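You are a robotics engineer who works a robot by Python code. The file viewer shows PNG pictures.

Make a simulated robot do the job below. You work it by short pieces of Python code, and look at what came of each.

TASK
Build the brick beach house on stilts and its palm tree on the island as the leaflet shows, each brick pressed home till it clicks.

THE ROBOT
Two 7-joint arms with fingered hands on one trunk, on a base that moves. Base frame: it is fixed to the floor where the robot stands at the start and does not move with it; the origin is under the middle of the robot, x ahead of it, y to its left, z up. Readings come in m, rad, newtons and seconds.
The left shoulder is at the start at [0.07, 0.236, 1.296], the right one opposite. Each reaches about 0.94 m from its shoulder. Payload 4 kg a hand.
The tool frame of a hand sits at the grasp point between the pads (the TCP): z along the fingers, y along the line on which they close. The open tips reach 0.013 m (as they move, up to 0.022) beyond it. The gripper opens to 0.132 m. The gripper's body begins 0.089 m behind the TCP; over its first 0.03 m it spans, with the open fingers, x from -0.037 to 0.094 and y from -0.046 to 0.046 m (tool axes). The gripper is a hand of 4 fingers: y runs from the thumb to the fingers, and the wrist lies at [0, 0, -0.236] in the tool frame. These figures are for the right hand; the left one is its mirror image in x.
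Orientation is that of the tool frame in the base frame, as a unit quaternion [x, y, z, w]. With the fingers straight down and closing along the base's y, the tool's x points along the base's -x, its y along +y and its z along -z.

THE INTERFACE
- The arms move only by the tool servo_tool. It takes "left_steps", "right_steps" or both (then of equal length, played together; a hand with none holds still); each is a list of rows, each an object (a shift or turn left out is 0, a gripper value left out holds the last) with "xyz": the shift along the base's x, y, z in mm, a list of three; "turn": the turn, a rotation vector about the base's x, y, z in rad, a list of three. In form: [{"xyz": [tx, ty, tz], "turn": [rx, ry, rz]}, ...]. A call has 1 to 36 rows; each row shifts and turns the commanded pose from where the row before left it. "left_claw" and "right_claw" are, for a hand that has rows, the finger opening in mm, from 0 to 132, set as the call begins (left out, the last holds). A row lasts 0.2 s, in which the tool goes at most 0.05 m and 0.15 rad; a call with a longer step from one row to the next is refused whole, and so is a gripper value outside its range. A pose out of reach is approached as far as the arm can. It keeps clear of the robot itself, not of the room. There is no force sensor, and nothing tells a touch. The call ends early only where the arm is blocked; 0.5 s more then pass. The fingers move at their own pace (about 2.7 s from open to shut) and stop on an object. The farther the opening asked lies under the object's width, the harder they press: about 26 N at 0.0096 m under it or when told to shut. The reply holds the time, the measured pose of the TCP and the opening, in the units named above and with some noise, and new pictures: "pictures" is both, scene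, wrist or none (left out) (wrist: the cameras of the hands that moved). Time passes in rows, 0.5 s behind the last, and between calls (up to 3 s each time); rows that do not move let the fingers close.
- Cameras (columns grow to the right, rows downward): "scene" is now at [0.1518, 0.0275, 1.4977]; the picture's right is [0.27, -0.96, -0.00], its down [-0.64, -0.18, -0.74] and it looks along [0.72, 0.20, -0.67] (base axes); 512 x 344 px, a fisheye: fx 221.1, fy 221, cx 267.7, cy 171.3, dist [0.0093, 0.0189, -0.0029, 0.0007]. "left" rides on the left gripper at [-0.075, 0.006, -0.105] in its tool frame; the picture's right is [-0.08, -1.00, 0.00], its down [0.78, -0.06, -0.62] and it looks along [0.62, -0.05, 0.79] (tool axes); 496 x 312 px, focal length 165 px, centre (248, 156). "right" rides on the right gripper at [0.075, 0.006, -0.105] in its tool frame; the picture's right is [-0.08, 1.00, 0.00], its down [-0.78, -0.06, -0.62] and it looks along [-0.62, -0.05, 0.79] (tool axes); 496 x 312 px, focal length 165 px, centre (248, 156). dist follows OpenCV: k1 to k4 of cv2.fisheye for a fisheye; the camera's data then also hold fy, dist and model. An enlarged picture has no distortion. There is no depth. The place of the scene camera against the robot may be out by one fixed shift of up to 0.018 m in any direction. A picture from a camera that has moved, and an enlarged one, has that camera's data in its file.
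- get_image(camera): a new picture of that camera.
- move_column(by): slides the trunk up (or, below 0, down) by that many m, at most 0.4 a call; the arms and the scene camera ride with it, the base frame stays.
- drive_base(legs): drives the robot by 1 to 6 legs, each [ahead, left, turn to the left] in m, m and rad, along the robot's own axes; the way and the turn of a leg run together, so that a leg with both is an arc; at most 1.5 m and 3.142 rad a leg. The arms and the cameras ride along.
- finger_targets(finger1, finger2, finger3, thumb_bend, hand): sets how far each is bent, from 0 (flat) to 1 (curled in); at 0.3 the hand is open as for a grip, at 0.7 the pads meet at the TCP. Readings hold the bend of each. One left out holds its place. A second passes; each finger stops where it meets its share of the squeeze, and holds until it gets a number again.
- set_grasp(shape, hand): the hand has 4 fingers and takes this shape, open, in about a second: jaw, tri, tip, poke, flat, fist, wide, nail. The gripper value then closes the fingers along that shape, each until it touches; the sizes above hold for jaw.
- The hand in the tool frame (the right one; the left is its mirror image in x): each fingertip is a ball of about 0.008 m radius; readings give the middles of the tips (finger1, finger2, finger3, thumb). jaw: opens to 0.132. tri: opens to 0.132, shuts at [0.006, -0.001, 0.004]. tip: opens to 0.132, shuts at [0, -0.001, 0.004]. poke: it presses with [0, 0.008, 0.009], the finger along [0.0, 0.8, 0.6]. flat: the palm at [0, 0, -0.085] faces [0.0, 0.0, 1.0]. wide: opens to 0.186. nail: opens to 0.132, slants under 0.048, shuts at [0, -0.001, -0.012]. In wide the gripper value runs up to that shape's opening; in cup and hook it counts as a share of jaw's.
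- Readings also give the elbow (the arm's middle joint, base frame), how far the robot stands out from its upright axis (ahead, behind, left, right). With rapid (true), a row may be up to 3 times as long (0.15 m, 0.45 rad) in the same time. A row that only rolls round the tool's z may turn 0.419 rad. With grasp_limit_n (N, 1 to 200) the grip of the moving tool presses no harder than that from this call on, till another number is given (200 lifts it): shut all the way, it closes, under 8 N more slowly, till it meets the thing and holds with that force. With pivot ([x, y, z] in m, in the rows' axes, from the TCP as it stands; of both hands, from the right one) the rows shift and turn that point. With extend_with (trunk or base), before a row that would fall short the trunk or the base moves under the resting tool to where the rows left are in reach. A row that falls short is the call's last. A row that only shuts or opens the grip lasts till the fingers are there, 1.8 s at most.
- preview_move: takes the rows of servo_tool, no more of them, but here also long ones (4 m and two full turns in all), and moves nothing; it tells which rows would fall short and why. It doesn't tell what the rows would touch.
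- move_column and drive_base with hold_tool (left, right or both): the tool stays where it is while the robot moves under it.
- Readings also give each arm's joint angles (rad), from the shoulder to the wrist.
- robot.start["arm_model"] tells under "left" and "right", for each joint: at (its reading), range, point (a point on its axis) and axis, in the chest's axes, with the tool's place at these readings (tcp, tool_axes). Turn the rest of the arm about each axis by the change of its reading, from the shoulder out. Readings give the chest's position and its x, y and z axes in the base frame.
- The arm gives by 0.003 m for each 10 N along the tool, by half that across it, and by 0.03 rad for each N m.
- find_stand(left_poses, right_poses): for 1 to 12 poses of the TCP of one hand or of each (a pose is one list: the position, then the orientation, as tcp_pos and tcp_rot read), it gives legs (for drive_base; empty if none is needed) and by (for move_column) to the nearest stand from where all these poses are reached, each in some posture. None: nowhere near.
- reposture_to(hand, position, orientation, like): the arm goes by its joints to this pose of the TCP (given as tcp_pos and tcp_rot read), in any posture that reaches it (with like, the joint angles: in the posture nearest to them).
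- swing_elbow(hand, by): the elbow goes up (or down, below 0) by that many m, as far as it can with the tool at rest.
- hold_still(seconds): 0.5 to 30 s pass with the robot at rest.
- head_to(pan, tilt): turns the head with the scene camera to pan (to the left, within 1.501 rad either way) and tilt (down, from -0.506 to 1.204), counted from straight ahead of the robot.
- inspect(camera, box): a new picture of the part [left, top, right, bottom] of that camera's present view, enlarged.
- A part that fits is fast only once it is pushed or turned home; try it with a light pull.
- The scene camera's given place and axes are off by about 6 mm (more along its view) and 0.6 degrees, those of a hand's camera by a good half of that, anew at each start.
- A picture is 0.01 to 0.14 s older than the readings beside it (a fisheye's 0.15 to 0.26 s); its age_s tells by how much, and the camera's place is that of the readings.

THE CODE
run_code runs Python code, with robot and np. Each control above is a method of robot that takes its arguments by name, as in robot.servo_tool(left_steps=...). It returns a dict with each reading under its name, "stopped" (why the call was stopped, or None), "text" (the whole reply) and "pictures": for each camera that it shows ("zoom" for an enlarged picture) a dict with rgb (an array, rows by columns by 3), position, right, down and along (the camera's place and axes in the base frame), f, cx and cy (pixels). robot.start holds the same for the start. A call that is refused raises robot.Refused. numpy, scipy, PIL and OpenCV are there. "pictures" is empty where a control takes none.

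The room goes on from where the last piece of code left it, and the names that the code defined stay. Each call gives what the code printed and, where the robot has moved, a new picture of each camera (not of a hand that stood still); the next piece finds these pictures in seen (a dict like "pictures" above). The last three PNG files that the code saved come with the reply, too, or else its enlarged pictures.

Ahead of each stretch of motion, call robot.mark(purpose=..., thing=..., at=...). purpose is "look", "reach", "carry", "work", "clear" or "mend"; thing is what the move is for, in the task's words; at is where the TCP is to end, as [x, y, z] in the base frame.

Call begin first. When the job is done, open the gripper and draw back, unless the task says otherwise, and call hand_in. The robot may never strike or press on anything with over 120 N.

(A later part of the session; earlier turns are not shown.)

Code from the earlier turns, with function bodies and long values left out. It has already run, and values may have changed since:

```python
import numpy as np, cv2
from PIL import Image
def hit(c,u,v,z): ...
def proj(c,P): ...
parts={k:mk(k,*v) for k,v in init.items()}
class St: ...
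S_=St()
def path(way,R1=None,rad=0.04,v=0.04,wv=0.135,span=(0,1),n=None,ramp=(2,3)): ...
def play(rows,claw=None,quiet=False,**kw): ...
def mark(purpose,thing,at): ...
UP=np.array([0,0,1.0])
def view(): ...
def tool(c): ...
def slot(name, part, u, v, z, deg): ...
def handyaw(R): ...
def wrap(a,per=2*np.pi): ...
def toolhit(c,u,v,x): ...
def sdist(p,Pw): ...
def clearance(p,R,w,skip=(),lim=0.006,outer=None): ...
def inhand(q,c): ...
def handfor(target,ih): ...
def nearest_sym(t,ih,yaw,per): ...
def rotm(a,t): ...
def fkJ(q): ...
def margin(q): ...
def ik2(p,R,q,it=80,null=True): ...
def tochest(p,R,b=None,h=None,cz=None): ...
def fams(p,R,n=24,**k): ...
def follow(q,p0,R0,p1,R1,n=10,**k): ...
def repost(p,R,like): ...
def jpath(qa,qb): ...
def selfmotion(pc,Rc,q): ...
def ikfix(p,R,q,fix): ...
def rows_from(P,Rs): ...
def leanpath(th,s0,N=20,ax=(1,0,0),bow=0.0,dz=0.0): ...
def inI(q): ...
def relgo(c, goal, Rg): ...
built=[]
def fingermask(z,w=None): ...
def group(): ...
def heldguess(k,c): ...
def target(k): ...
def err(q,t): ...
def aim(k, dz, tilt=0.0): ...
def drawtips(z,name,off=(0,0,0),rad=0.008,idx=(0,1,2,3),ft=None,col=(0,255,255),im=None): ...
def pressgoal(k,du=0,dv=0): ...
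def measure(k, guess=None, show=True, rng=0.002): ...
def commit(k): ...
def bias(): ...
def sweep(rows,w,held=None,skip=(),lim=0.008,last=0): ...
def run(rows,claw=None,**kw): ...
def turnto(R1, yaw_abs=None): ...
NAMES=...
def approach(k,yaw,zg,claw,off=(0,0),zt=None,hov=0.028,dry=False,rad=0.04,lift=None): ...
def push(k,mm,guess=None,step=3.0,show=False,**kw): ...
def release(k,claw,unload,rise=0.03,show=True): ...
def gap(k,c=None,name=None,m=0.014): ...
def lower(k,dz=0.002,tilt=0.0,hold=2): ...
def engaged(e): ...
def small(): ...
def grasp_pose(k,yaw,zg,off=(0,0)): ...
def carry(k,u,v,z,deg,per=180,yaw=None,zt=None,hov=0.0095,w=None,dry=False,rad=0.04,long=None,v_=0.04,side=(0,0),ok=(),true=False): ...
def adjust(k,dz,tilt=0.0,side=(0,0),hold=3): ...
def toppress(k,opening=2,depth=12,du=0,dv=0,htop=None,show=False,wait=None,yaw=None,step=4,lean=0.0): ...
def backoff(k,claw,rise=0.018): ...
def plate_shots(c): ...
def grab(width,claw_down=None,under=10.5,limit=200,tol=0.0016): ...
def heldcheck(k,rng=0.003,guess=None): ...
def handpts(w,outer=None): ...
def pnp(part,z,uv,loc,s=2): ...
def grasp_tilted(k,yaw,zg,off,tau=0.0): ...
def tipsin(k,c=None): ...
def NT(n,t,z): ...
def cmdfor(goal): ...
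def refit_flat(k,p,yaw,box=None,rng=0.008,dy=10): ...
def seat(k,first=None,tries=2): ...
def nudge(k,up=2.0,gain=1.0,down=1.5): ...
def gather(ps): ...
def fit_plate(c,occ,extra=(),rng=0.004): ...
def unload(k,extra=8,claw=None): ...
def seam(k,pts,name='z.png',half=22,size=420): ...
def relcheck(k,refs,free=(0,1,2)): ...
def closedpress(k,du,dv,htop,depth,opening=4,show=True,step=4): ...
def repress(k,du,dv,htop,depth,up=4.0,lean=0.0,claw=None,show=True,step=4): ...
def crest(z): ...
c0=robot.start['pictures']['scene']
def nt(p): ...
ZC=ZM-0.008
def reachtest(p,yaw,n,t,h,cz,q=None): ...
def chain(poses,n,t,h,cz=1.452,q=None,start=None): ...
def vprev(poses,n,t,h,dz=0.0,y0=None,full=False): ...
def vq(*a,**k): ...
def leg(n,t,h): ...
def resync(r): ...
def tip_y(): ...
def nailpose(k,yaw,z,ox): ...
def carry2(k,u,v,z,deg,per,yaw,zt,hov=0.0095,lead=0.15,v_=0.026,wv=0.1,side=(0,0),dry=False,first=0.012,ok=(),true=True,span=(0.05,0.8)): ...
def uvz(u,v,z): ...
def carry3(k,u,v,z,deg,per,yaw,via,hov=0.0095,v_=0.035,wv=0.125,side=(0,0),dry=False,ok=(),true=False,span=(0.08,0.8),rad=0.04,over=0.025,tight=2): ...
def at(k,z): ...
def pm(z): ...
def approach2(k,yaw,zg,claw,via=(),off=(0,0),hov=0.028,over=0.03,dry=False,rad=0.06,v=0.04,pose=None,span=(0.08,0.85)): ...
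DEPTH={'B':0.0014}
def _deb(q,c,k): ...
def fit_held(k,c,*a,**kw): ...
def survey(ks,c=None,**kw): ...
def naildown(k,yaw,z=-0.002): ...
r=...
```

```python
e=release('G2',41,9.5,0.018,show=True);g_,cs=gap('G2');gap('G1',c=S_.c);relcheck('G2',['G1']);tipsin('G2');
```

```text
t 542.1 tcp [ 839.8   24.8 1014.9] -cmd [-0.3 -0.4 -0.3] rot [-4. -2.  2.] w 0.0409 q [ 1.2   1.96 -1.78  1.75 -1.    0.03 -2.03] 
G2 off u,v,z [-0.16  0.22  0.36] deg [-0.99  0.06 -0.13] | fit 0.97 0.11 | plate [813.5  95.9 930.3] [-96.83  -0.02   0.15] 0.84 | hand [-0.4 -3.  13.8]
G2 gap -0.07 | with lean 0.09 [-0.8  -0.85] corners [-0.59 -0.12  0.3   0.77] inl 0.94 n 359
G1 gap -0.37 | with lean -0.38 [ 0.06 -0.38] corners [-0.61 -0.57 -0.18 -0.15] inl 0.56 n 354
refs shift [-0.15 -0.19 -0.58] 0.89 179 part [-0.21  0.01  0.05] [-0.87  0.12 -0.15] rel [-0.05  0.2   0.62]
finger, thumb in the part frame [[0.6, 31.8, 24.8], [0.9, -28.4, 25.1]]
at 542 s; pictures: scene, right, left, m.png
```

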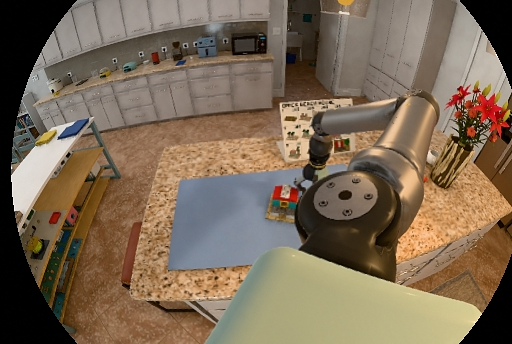

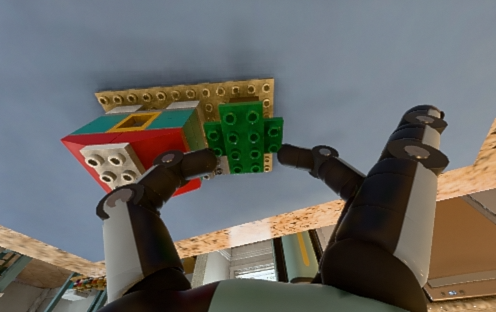

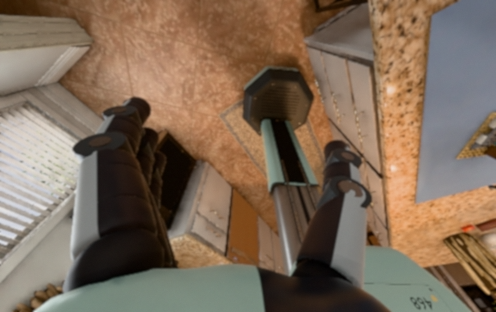

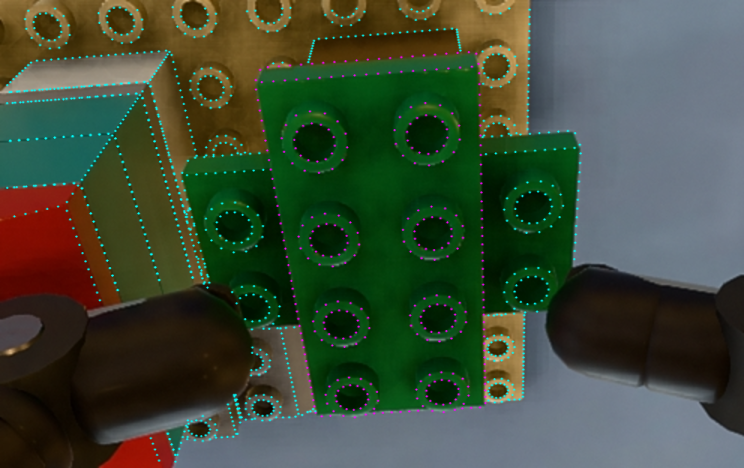

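```python
e=closedpress('G2',0.0,-0.002,-0.008,11,opening=5,show=True);gap('G2');tipsin('G2');
```

```text
opening 0.0169
G2 off u,v,z [-0.33  0.14  0.33] deg [-1.15  0.05 -0.16] | fit 0.86 0.112 | plate [813.3  94.8 929.6] [-96.78  -0.05   0.24] 0.85 | hand [ 2.5 -1.3 13.6]
t 545.0 tcp [ 836.9   28.1 1002.4] -cmd [-1.6  0.9  6.6] rot [-2. -4.  0.] w 0.0058 q [ 1.18  1.94 -1.81  1.74 -0.95  0.02 -2.02] 
[[0.0228, 0.0921, -0.004], [0.0004, 0.0048, -0.0156], [-0.0231, 0.0945, -0.0049], [0.0006, -0.0096, -0.0165]] [0.11, 0.77, 0.09, 0.94]
G2 off u,v,z [-0.27  0.13 -0.03] deg [-0.71  0.31 -0.2 ] | fit 0.85 0.123 | plate [813.4  95.5 930.4] [-96.73  -0.08   0.23] 0.84 | hand [1.7 0.1 1.5]
G2 gap -0.56 | with lean -0.41 [-0.45 -1.17] corners [-0.99 -0.34 -0.49  0.16] inl 0.82 n 240
finger, thumb in the part frame [[1.7, 4.6, 17.1], [1.6, -9.8, 17.9]]
at 545 s; pictures: scene, right, m.png
```

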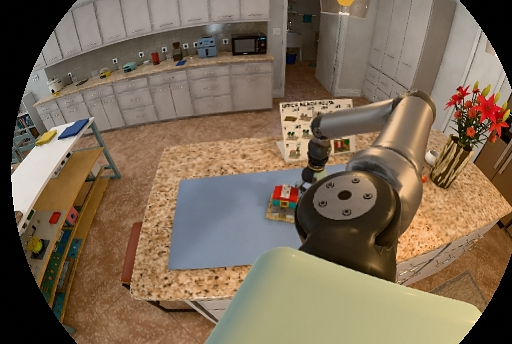

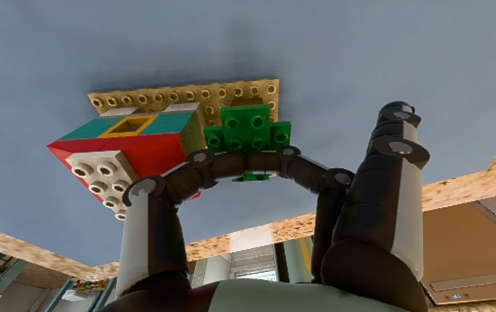

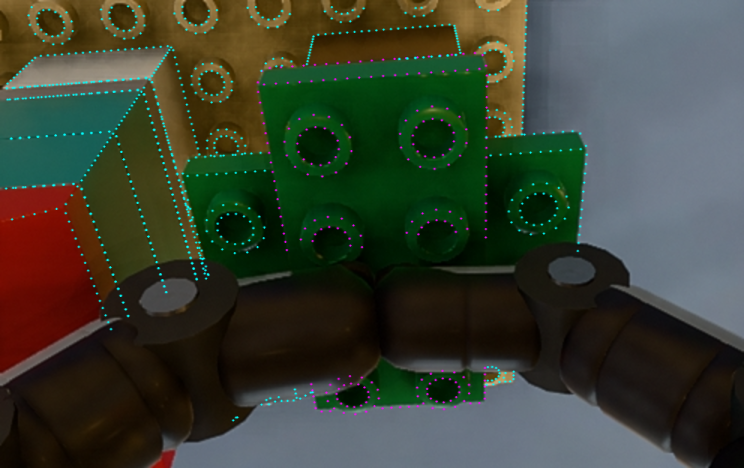

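```python
r=play([dict(xyz=[0,0,-2.5]),dict(xyz=[0,0,-2.5]),dict(xyz=[0,0,0])]);print(r['right_fingertips'],r['right_bend'])
e=measure('G2','on',show=False);relcheck('G2',['G1']);
```

```text
t 546.1 tcp [ 836.4   30.2 1001. ] -cmd [-2.1  3.  10.2] rot [ 0. -5.  0.] w 0.0079 q [ 1.21  1.94 -1.83  1.73 -0.96  0.02 -2.03] 
[[0.0228, 0.0921, -0.004], [0.0007, 0.0063, -0.0161], [-0.0228, 0.0863, 0.0006], [0.0001, -0.0089, -0.018]] [0.12, 0.77, 0.19, 0.96]
G2 off u,v,z [-0.05 -0.12 -0.29] deg [-0.42  0.15 -0.26] | fit 0.81 0.124 | plate [814.1  95.5 930.7] [-96.8   -0.16   0.32] 0.82 | hand [1.8 0.9 0.6]
refs shift [ 0.02 -0.3  -0.55] 0.92 120 part [-0.05 -0.3  -0.48] [-0.39  0.15 -0.28] rel [-0.07  0.    0.07]
at 546 s; pictures: scene, 1724_zoom.png, 1725_zoom.png, 1727_zoom.png
```

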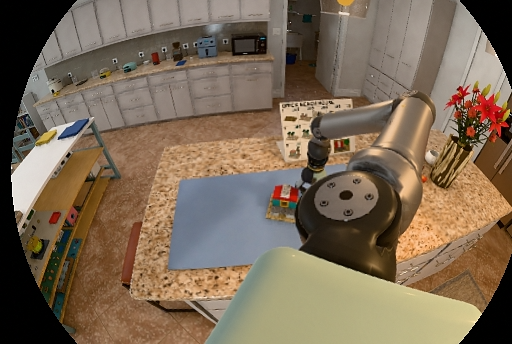

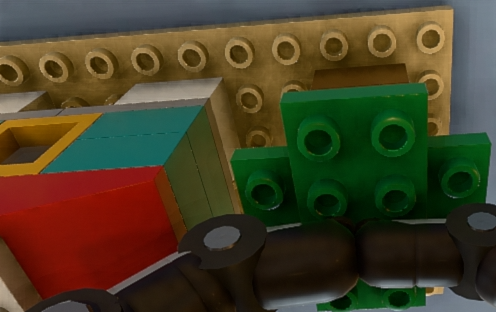

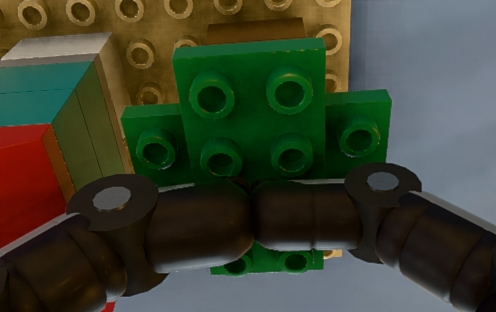

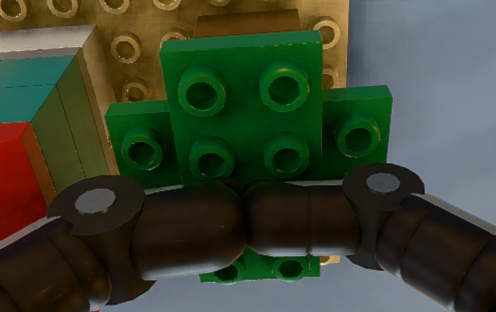

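```python
r=play([dict(xyz=[0,0,-3]),dict(xyz=[0,0,0])]);print(r['right_fingertips'],r['right_bend'])
e=measure('G2','on',show=False);relcheck('G2',['G1']);small()
```

```text
t 546.7 tcp [ 836.4   30.7 1000.7] -cmd [-2.1  3.5 12.9] rot [ 2. -7.  0.] w 0.008 q [ 1.21  1.93 -1.83  1.73 -0.95  0.02 -2.03] 
[[0.0223, 0.0796, 0.0024], [-0.0008, 0.0062, -0.0174], [-0.0234, 0.078, 0.0038], [0.0001, -0.0089, -0.018]] [0.24, 0.77, 0.26, 0.96]
G2 off u,v,z [-0.01 -0.12 -0.28] deg [-0.5   0.12 -0.21] | fit 0.83 0.122 | plate [814.   95.3 930.6] [-96.8   -0.17   0.35] 0.83 | hand [1.8 1.5 0.2]
refs shift [ 0.03 -0.31 -0.6 ] 0.9 119 part [-0.07 -0.32 -0.52] [-0.48  0.13 -0.23] rel [-0.1  -0.01  0.08]
at 547 s; pictures: scene, m.png
```

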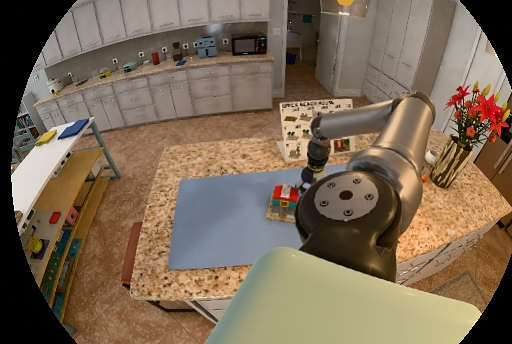

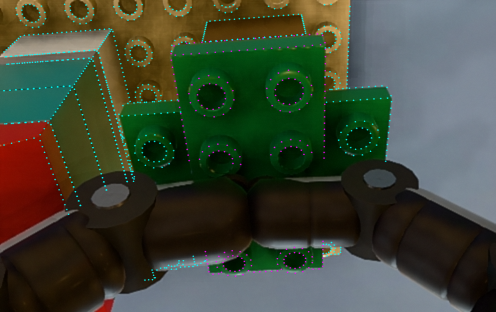

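```python
mark('clear',NAMES['G'],S_.p+UP*0.06)
play([dict(xyz=[0,0,12]),dict(xyz=[0,0,14]),dict(xyz=[0,0,18]),dict(xyz=[0,0,12])],claw=3)
e=measure('G2','seat',show=False);relcheck('G2',['G1']);commit('G2')
c=view()
def look(pts,name,half,gain=1.0,fx=2):
    u=proj(c,parts['I'].w(np.array([pts])*1e-3))[0];b=[int(u[0]-half*1.59),int(u[1]-half),int(u[0]+half*1.59),int(u[1]+half)]
    z=robot.inspect(camera='right',box=b)['pictures']['zoom']['rgb'];Image.fromarray(cv2.resize(np.clip(z*gain,0,255).astype(np.uint8),None,fx=fx,fy=fx,interpolation=cv2.INTER_CUBIC)).save(name)
look((-32,48,55),'a.png',36,1.25,2.4);look((64,42,55),'b.png',30,1.5,2.4)
```

```text
t 547.9 tcp [ 834.8   25.7 1042.4] -cmd [-3.7 -1.5 -1.4] rot [-4. -2.  0.] w 0.0033 q [ 1.25  2.   -1.74  1.79 -1.1   0.02 -2.04] 
G2 off u,v,z [-0.03  0.14  0.35] deg [-0.    0.2  -0.13] | fit 0.97 0.11 | plate [813.1  94.6 929.3] [-96.79  -0.27   0.17] 0.82 | hand [ 3.  -2.1 41.6]
refs shift [-0.04 -0.24 -0.46] 0.96 213 part [-0.04 -0.03 -0.01] [ 0.04  0.16 -0.13] rel [-0.01  0.21  0.46]
at 548 s; pictures: scene, right, left, a.png, b.png
```

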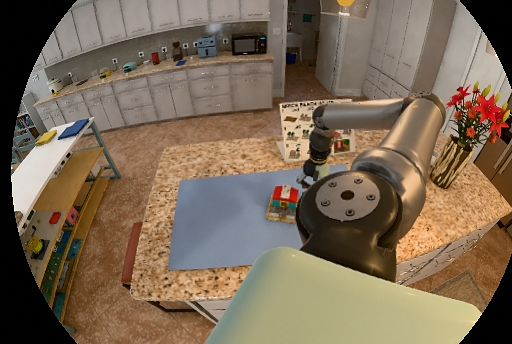

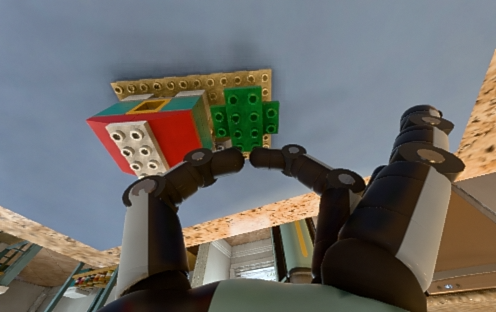

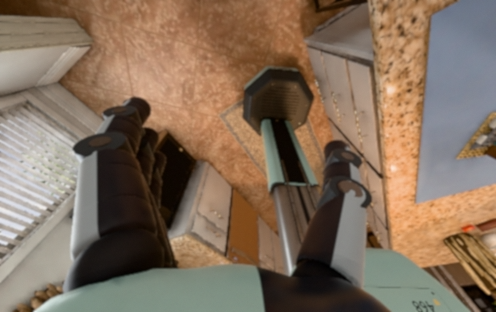

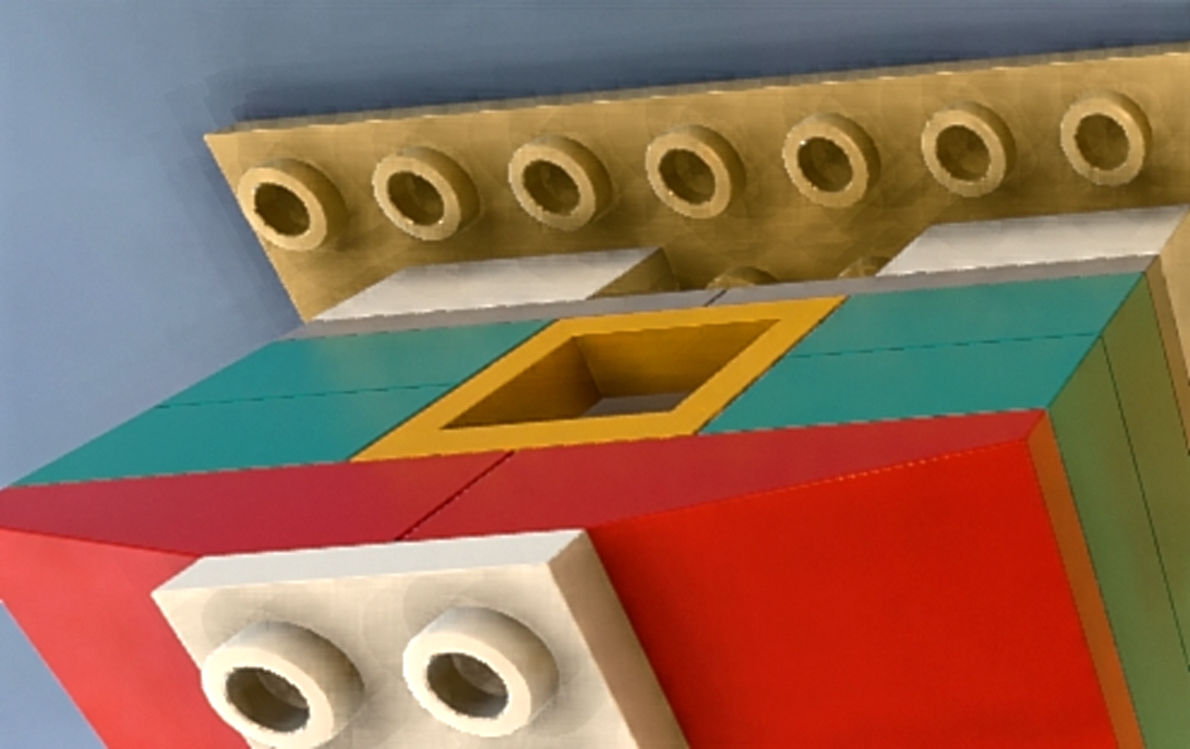

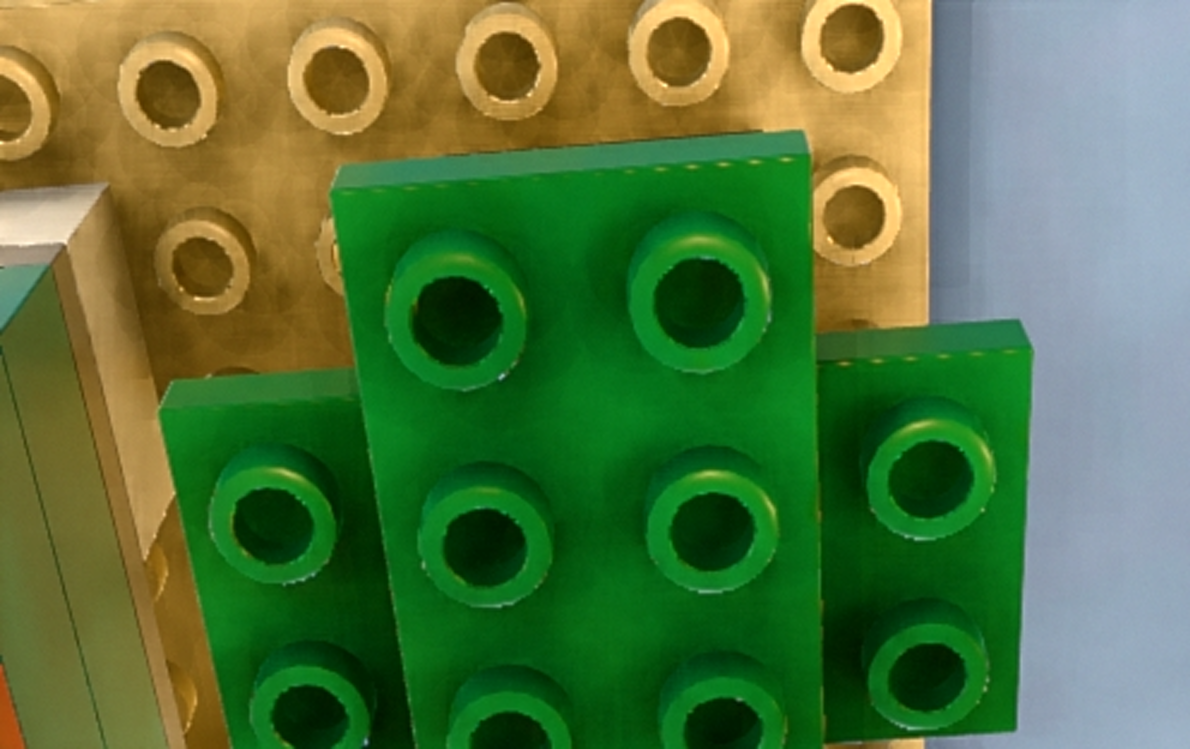

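```python
end=uvz(20,2.5,0.21);rows=path([uvz(11.5,5.5,0.14),end],None,v=0.03,rad=0.03)
print(robot.preview_move(right_steps=rows)['text'].split('\n')[0])
mark('clear','beach house and palm tree',end)
r=run(rows+[dict(xyz=[0,0,0])]*3,claw=132,grasp_limit_n=200)
c=view();look((40,25,45),'a.png',40,1.3,2.4);look((64,32,66),'b.png',26,1.6,2.4)
```

```text
every row is in reach
t 550.5 tcp [ 761.5 -125.9 1140.3] -cmd [-1.3 -0.9  0.6] rot [-4. -2.  2.] w 0.132 q [ 1.18  2.52 -1.61  2.   -1.19  0.16 -2.31]
at 551 s; pictures: scene, right, a.png, b.png
```

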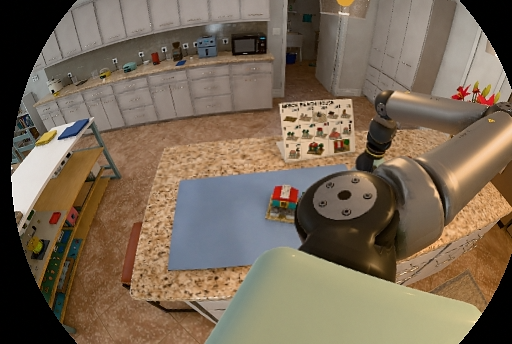

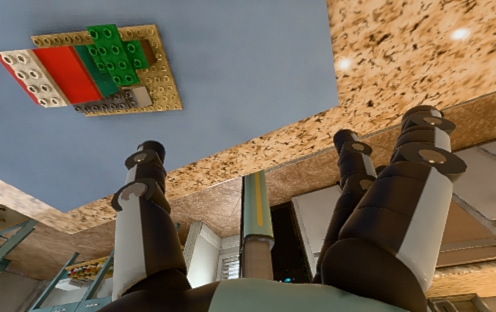

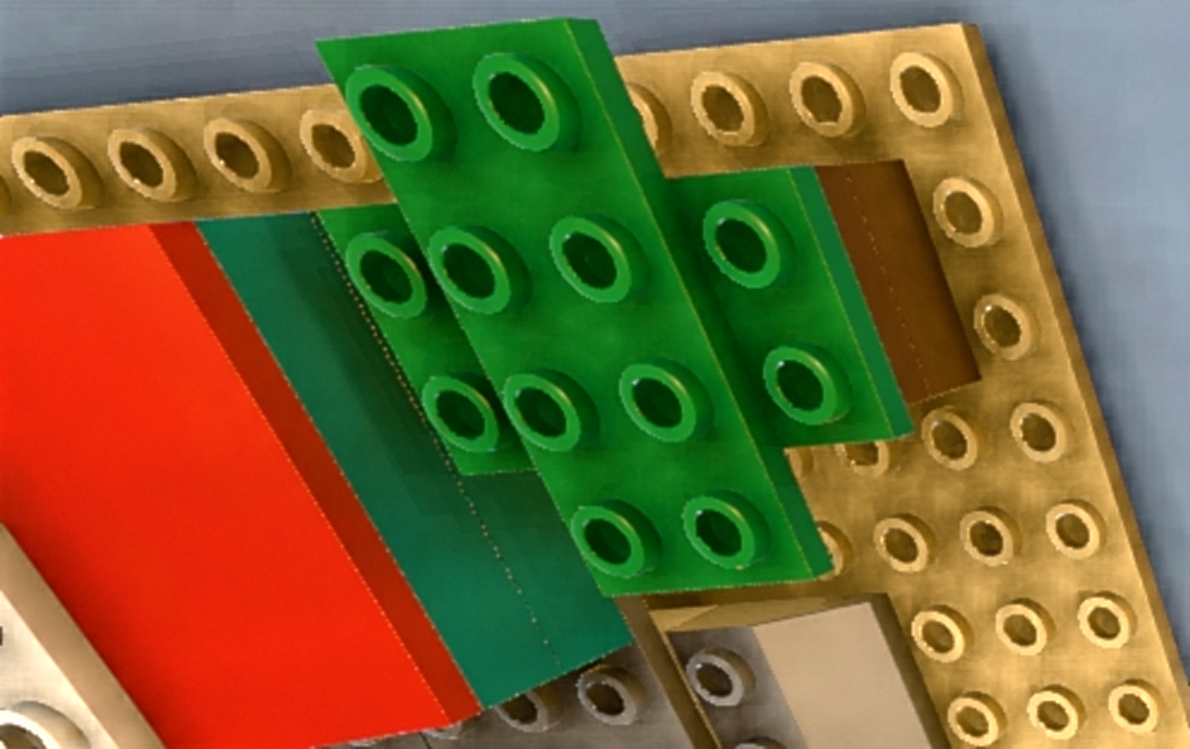

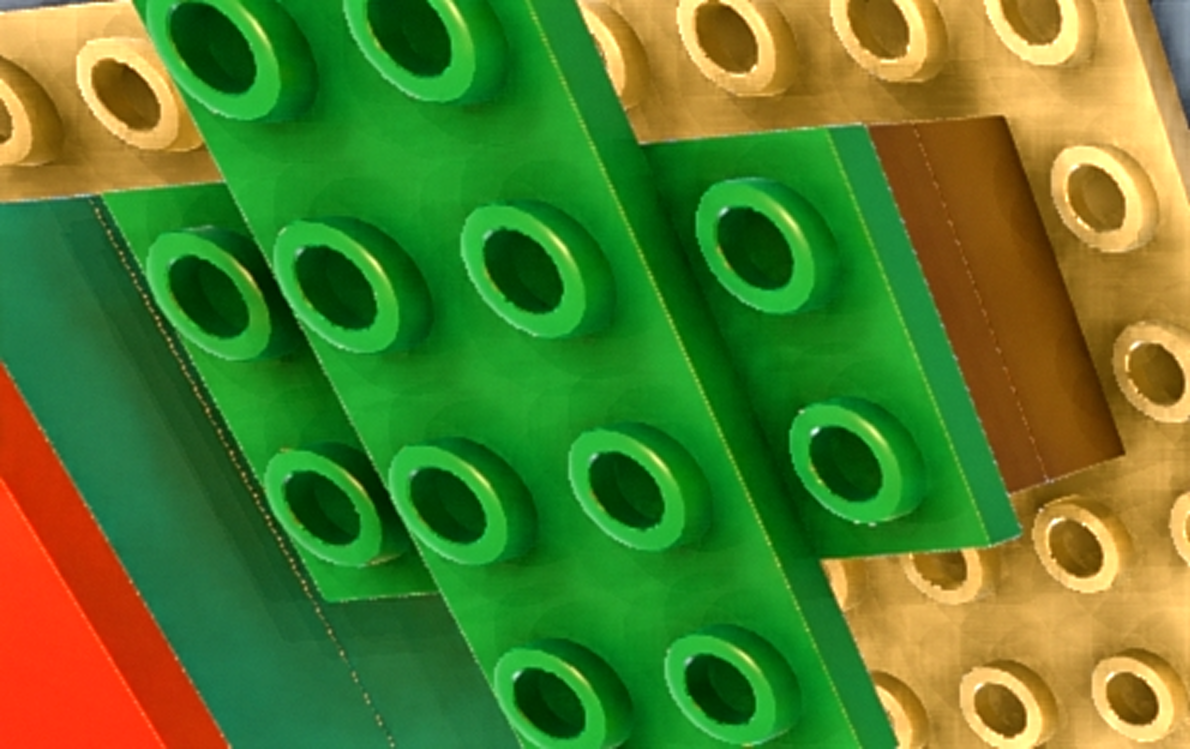

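```python
print('elbow',nt(np.array(S_.last['right_elbow'])),'vase foot',nt(hit(c0,1170/2.5,440/2.5,ZC)))
a=robot.inspect(camera='scene',box=[276,94,362,166])['pictures']['zoom']['rgb'];Image.fromarray(cv2.resize(a,None,fx=2.2,fy=2.2,interpolation=cv2.INTER_CUBIC)).save('a.png')
b=robot.inspect(camera='scene',box=[260,180,306,226])['pictures']['zoom']['rgb'];Image.fromarray(cv2.resize(b,None,fx=1.8,fy=1.8,interpolation=cv2.INTER_CUBIC)).save('b.png')
d=robot.inspect(camera='right',box=[0,4,200,130])['pictures']['zoom']['rgb'];Image.fromarray(cv2.resize(d,None,fx=2.2,fy=2.2,interpolation=cv2.INTER_CUBIC)).save('c.png')
fp,_=fit_plate(view(),[]);print(len(built),built,parts['I'].p*1e3,np.degrees(parts['I'].yaw),fp['inl'])
```

```text
elbow [ 0.446 -0.363  1.551] vase foot [ 0.793 -1.017  0.922]
21 ['W3', 'W2', 'W1', 'W4', 'S', 'D1', 'D2', 'Y1', 'Y2', 'T3', 'T4', 'T2', 'T1', 'R2', 'R1', 'P', 'B1', 'B2', 'B3', 'G1', 'G2'] [813.9988  94.4061 930.1872] -96.87531526626758 0.82
at 551 s; pictures: a.png, b.png, c.png
```

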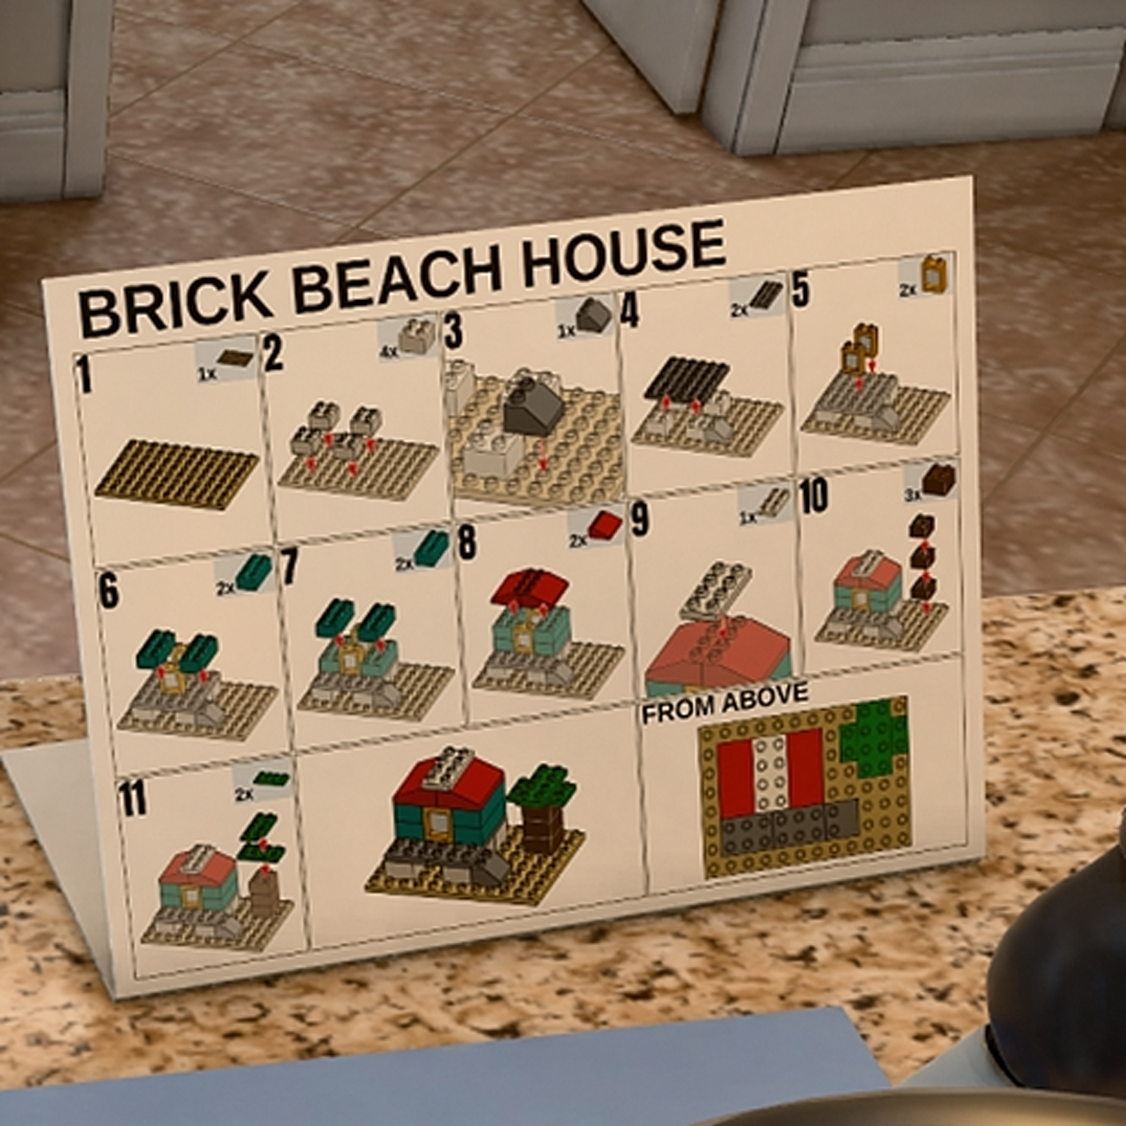

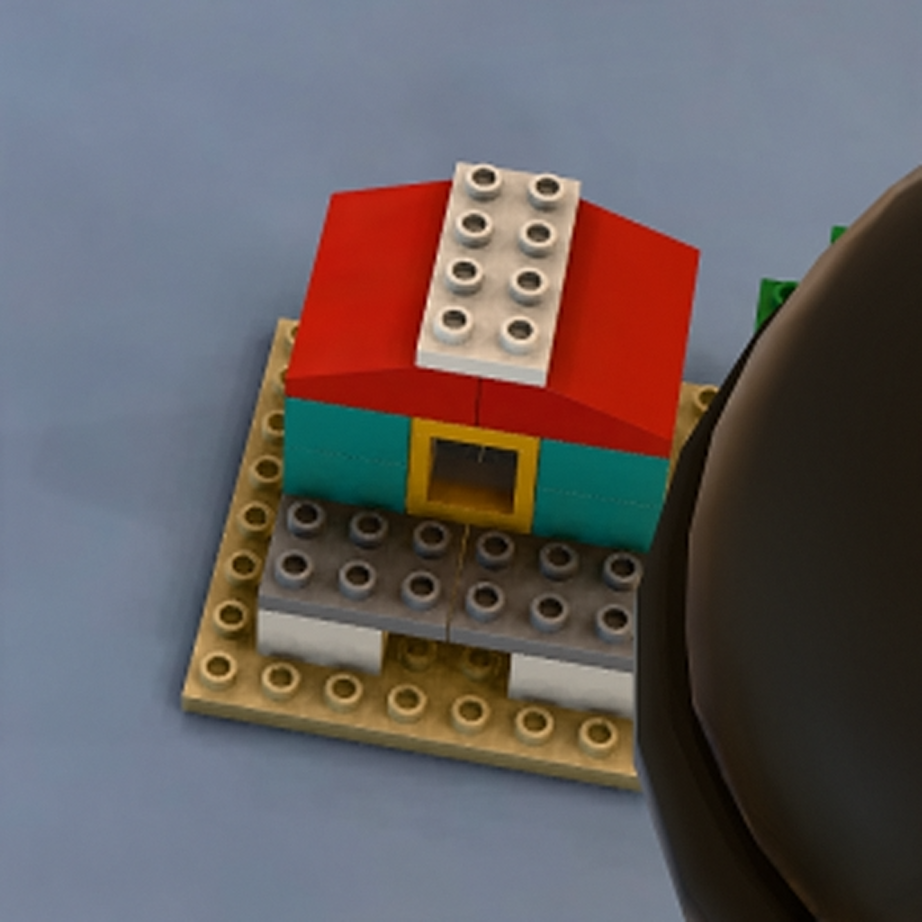

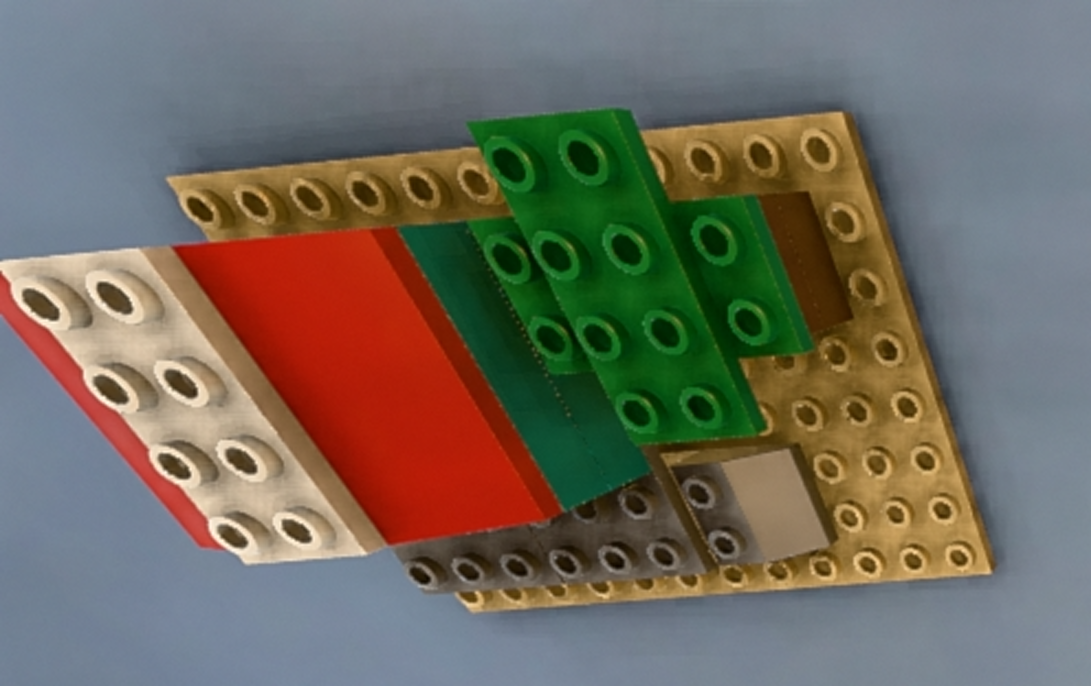

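Request:
hand_in()

```text
Handed in.
```

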